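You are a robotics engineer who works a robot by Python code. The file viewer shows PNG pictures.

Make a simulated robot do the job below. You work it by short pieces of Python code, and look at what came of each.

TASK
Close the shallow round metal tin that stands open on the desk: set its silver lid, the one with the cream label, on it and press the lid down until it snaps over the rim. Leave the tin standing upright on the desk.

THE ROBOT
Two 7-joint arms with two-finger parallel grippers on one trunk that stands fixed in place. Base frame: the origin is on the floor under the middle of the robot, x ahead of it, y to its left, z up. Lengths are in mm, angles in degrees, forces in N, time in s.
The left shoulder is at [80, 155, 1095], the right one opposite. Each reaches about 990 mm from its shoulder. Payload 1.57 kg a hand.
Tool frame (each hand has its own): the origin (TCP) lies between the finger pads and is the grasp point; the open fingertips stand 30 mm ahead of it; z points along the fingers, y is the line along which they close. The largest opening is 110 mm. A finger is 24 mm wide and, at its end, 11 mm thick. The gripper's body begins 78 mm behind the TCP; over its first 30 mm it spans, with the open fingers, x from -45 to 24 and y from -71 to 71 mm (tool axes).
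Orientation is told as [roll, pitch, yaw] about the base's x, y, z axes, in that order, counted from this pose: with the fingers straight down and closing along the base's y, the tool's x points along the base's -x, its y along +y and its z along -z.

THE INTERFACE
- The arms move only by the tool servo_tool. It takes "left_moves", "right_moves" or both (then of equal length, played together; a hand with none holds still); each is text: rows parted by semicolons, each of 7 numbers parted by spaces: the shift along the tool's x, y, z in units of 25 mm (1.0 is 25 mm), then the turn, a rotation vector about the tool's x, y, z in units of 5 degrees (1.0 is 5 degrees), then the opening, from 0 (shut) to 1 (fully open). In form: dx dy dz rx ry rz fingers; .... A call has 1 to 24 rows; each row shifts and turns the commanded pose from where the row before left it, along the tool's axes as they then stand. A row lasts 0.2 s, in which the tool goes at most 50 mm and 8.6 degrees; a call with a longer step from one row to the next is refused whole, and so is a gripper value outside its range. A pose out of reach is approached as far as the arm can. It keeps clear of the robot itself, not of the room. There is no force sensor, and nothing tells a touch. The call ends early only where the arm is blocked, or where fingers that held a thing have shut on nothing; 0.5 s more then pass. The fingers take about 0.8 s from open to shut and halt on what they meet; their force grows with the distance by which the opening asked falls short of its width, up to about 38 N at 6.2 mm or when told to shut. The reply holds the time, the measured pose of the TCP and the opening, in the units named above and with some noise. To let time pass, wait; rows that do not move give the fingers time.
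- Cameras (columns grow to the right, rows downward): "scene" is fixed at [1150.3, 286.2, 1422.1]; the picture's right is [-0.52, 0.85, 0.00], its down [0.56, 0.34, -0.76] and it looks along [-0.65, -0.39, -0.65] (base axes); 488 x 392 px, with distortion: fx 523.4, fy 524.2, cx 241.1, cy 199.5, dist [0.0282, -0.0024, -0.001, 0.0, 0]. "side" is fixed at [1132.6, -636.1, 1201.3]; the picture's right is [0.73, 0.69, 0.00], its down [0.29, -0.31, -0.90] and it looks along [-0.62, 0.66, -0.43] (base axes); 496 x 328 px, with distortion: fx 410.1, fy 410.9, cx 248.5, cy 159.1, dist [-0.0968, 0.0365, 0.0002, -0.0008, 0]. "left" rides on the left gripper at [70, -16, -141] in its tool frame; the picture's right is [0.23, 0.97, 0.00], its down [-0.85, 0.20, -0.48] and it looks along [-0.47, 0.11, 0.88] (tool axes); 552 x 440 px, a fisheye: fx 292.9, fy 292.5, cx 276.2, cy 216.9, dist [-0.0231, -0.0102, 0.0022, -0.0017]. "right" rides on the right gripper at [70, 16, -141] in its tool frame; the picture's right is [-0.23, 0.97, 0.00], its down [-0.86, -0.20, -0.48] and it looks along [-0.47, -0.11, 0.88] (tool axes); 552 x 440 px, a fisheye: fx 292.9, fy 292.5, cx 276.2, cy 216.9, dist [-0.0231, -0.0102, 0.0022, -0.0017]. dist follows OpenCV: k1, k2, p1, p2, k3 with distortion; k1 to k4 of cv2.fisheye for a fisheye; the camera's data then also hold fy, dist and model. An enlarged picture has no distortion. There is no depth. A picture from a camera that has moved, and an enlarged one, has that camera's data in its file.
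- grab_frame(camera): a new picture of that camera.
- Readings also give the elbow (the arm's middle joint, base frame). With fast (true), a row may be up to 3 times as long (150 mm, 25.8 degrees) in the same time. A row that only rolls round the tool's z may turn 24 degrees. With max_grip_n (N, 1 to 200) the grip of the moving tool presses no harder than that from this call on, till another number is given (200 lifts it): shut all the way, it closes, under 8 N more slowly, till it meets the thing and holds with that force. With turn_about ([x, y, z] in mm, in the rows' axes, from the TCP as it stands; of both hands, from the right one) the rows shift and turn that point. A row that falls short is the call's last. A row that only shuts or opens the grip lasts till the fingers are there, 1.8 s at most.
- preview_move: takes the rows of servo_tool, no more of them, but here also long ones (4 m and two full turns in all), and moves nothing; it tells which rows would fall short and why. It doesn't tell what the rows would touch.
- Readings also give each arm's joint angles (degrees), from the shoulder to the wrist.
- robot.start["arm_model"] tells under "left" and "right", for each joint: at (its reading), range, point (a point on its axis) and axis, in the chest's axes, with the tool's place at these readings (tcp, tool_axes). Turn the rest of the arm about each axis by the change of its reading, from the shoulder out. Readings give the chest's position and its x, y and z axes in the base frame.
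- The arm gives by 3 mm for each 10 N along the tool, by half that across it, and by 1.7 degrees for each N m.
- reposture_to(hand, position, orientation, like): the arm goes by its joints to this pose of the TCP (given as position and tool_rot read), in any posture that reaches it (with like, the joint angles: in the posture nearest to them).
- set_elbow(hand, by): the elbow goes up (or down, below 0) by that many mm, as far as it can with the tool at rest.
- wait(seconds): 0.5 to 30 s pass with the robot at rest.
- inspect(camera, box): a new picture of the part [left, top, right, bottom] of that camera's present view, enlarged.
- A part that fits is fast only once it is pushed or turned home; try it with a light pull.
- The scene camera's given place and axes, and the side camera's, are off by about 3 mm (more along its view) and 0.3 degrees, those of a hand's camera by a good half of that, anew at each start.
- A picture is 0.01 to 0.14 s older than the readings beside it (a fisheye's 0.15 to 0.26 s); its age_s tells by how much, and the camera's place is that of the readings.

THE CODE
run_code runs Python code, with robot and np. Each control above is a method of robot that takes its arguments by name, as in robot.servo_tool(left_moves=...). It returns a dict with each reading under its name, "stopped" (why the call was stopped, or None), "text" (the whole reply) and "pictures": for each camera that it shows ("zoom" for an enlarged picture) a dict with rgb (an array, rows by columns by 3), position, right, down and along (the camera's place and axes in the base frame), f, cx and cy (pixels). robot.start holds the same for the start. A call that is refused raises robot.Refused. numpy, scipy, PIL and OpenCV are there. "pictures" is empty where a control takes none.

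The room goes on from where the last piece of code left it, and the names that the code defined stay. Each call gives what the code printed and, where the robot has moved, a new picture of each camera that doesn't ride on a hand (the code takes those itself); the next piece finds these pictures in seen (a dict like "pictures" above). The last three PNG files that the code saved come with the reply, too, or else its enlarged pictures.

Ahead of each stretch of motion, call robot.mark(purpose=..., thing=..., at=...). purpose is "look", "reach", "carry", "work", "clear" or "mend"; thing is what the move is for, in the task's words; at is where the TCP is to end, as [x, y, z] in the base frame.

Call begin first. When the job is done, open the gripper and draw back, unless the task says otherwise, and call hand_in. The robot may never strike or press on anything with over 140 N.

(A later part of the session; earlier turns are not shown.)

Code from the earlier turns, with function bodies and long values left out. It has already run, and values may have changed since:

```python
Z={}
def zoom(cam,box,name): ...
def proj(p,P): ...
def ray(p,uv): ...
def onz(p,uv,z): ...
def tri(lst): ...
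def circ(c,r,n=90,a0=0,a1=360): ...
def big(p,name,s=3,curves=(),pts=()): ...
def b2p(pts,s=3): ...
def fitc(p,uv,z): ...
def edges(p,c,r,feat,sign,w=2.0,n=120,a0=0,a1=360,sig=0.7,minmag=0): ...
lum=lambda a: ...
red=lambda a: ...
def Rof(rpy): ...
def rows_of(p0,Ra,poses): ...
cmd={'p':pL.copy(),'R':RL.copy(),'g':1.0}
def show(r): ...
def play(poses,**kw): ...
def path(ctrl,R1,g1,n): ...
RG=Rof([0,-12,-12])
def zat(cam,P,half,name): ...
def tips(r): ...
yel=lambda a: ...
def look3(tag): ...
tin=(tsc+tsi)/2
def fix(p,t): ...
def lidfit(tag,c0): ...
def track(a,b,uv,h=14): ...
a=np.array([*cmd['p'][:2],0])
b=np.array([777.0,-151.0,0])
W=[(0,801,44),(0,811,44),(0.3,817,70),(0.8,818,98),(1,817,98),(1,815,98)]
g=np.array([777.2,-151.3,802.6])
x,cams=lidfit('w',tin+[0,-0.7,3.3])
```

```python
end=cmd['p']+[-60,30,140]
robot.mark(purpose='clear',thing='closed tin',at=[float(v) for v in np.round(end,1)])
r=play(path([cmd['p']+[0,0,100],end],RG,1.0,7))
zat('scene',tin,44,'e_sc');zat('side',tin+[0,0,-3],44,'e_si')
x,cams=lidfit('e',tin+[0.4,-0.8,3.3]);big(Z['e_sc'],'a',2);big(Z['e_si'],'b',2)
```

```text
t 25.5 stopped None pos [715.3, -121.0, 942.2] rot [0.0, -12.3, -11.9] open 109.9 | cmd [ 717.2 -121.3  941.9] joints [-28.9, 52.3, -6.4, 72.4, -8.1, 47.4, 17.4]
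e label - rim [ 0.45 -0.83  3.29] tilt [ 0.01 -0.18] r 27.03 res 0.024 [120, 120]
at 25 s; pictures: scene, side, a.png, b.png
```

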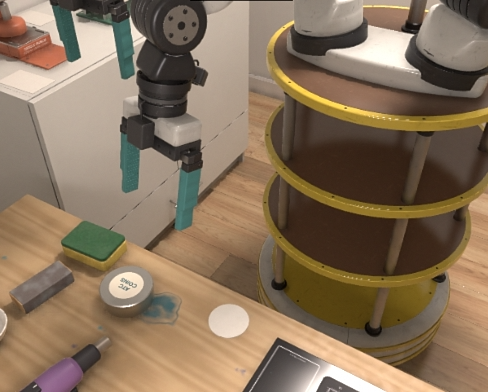

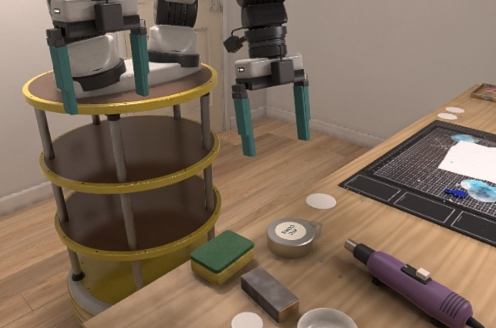

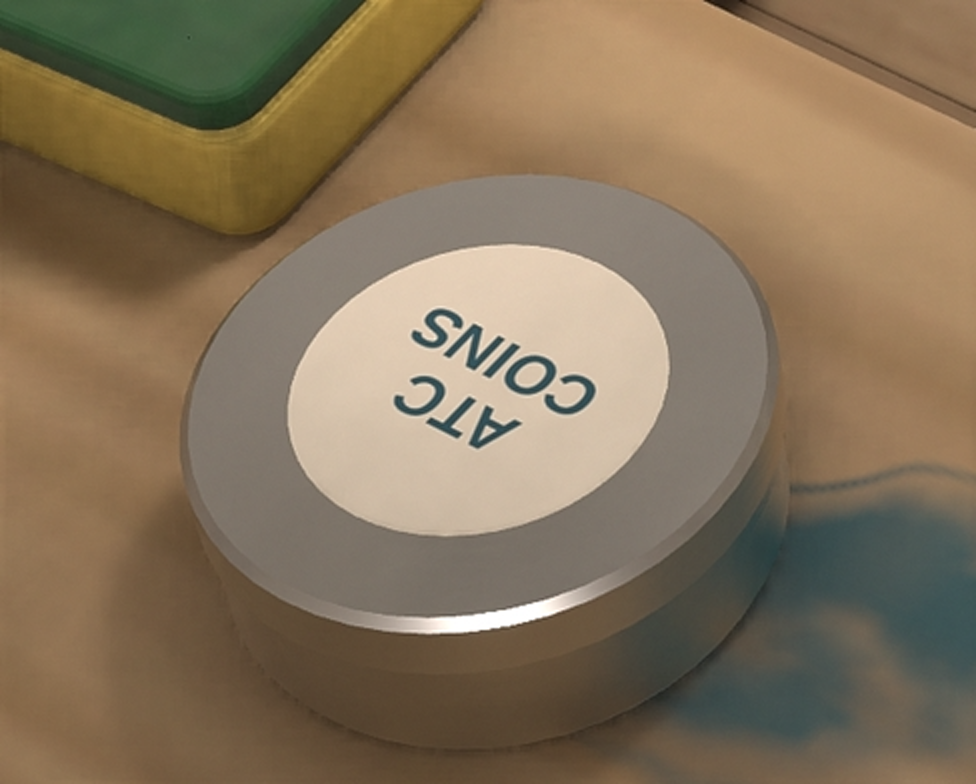

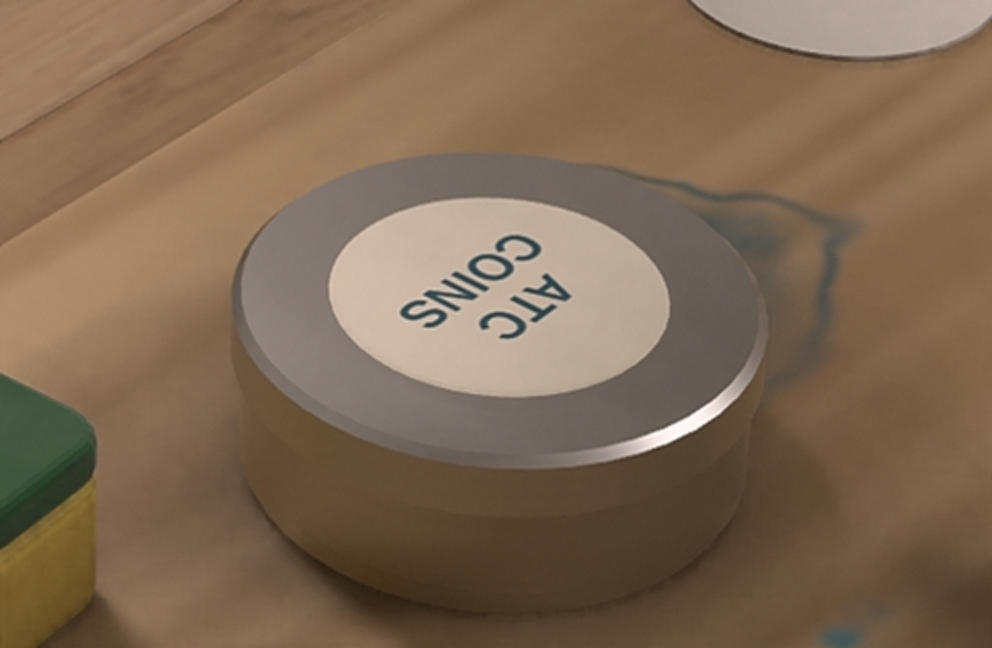

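Request:
hand_in()

```text
Handed in.
```

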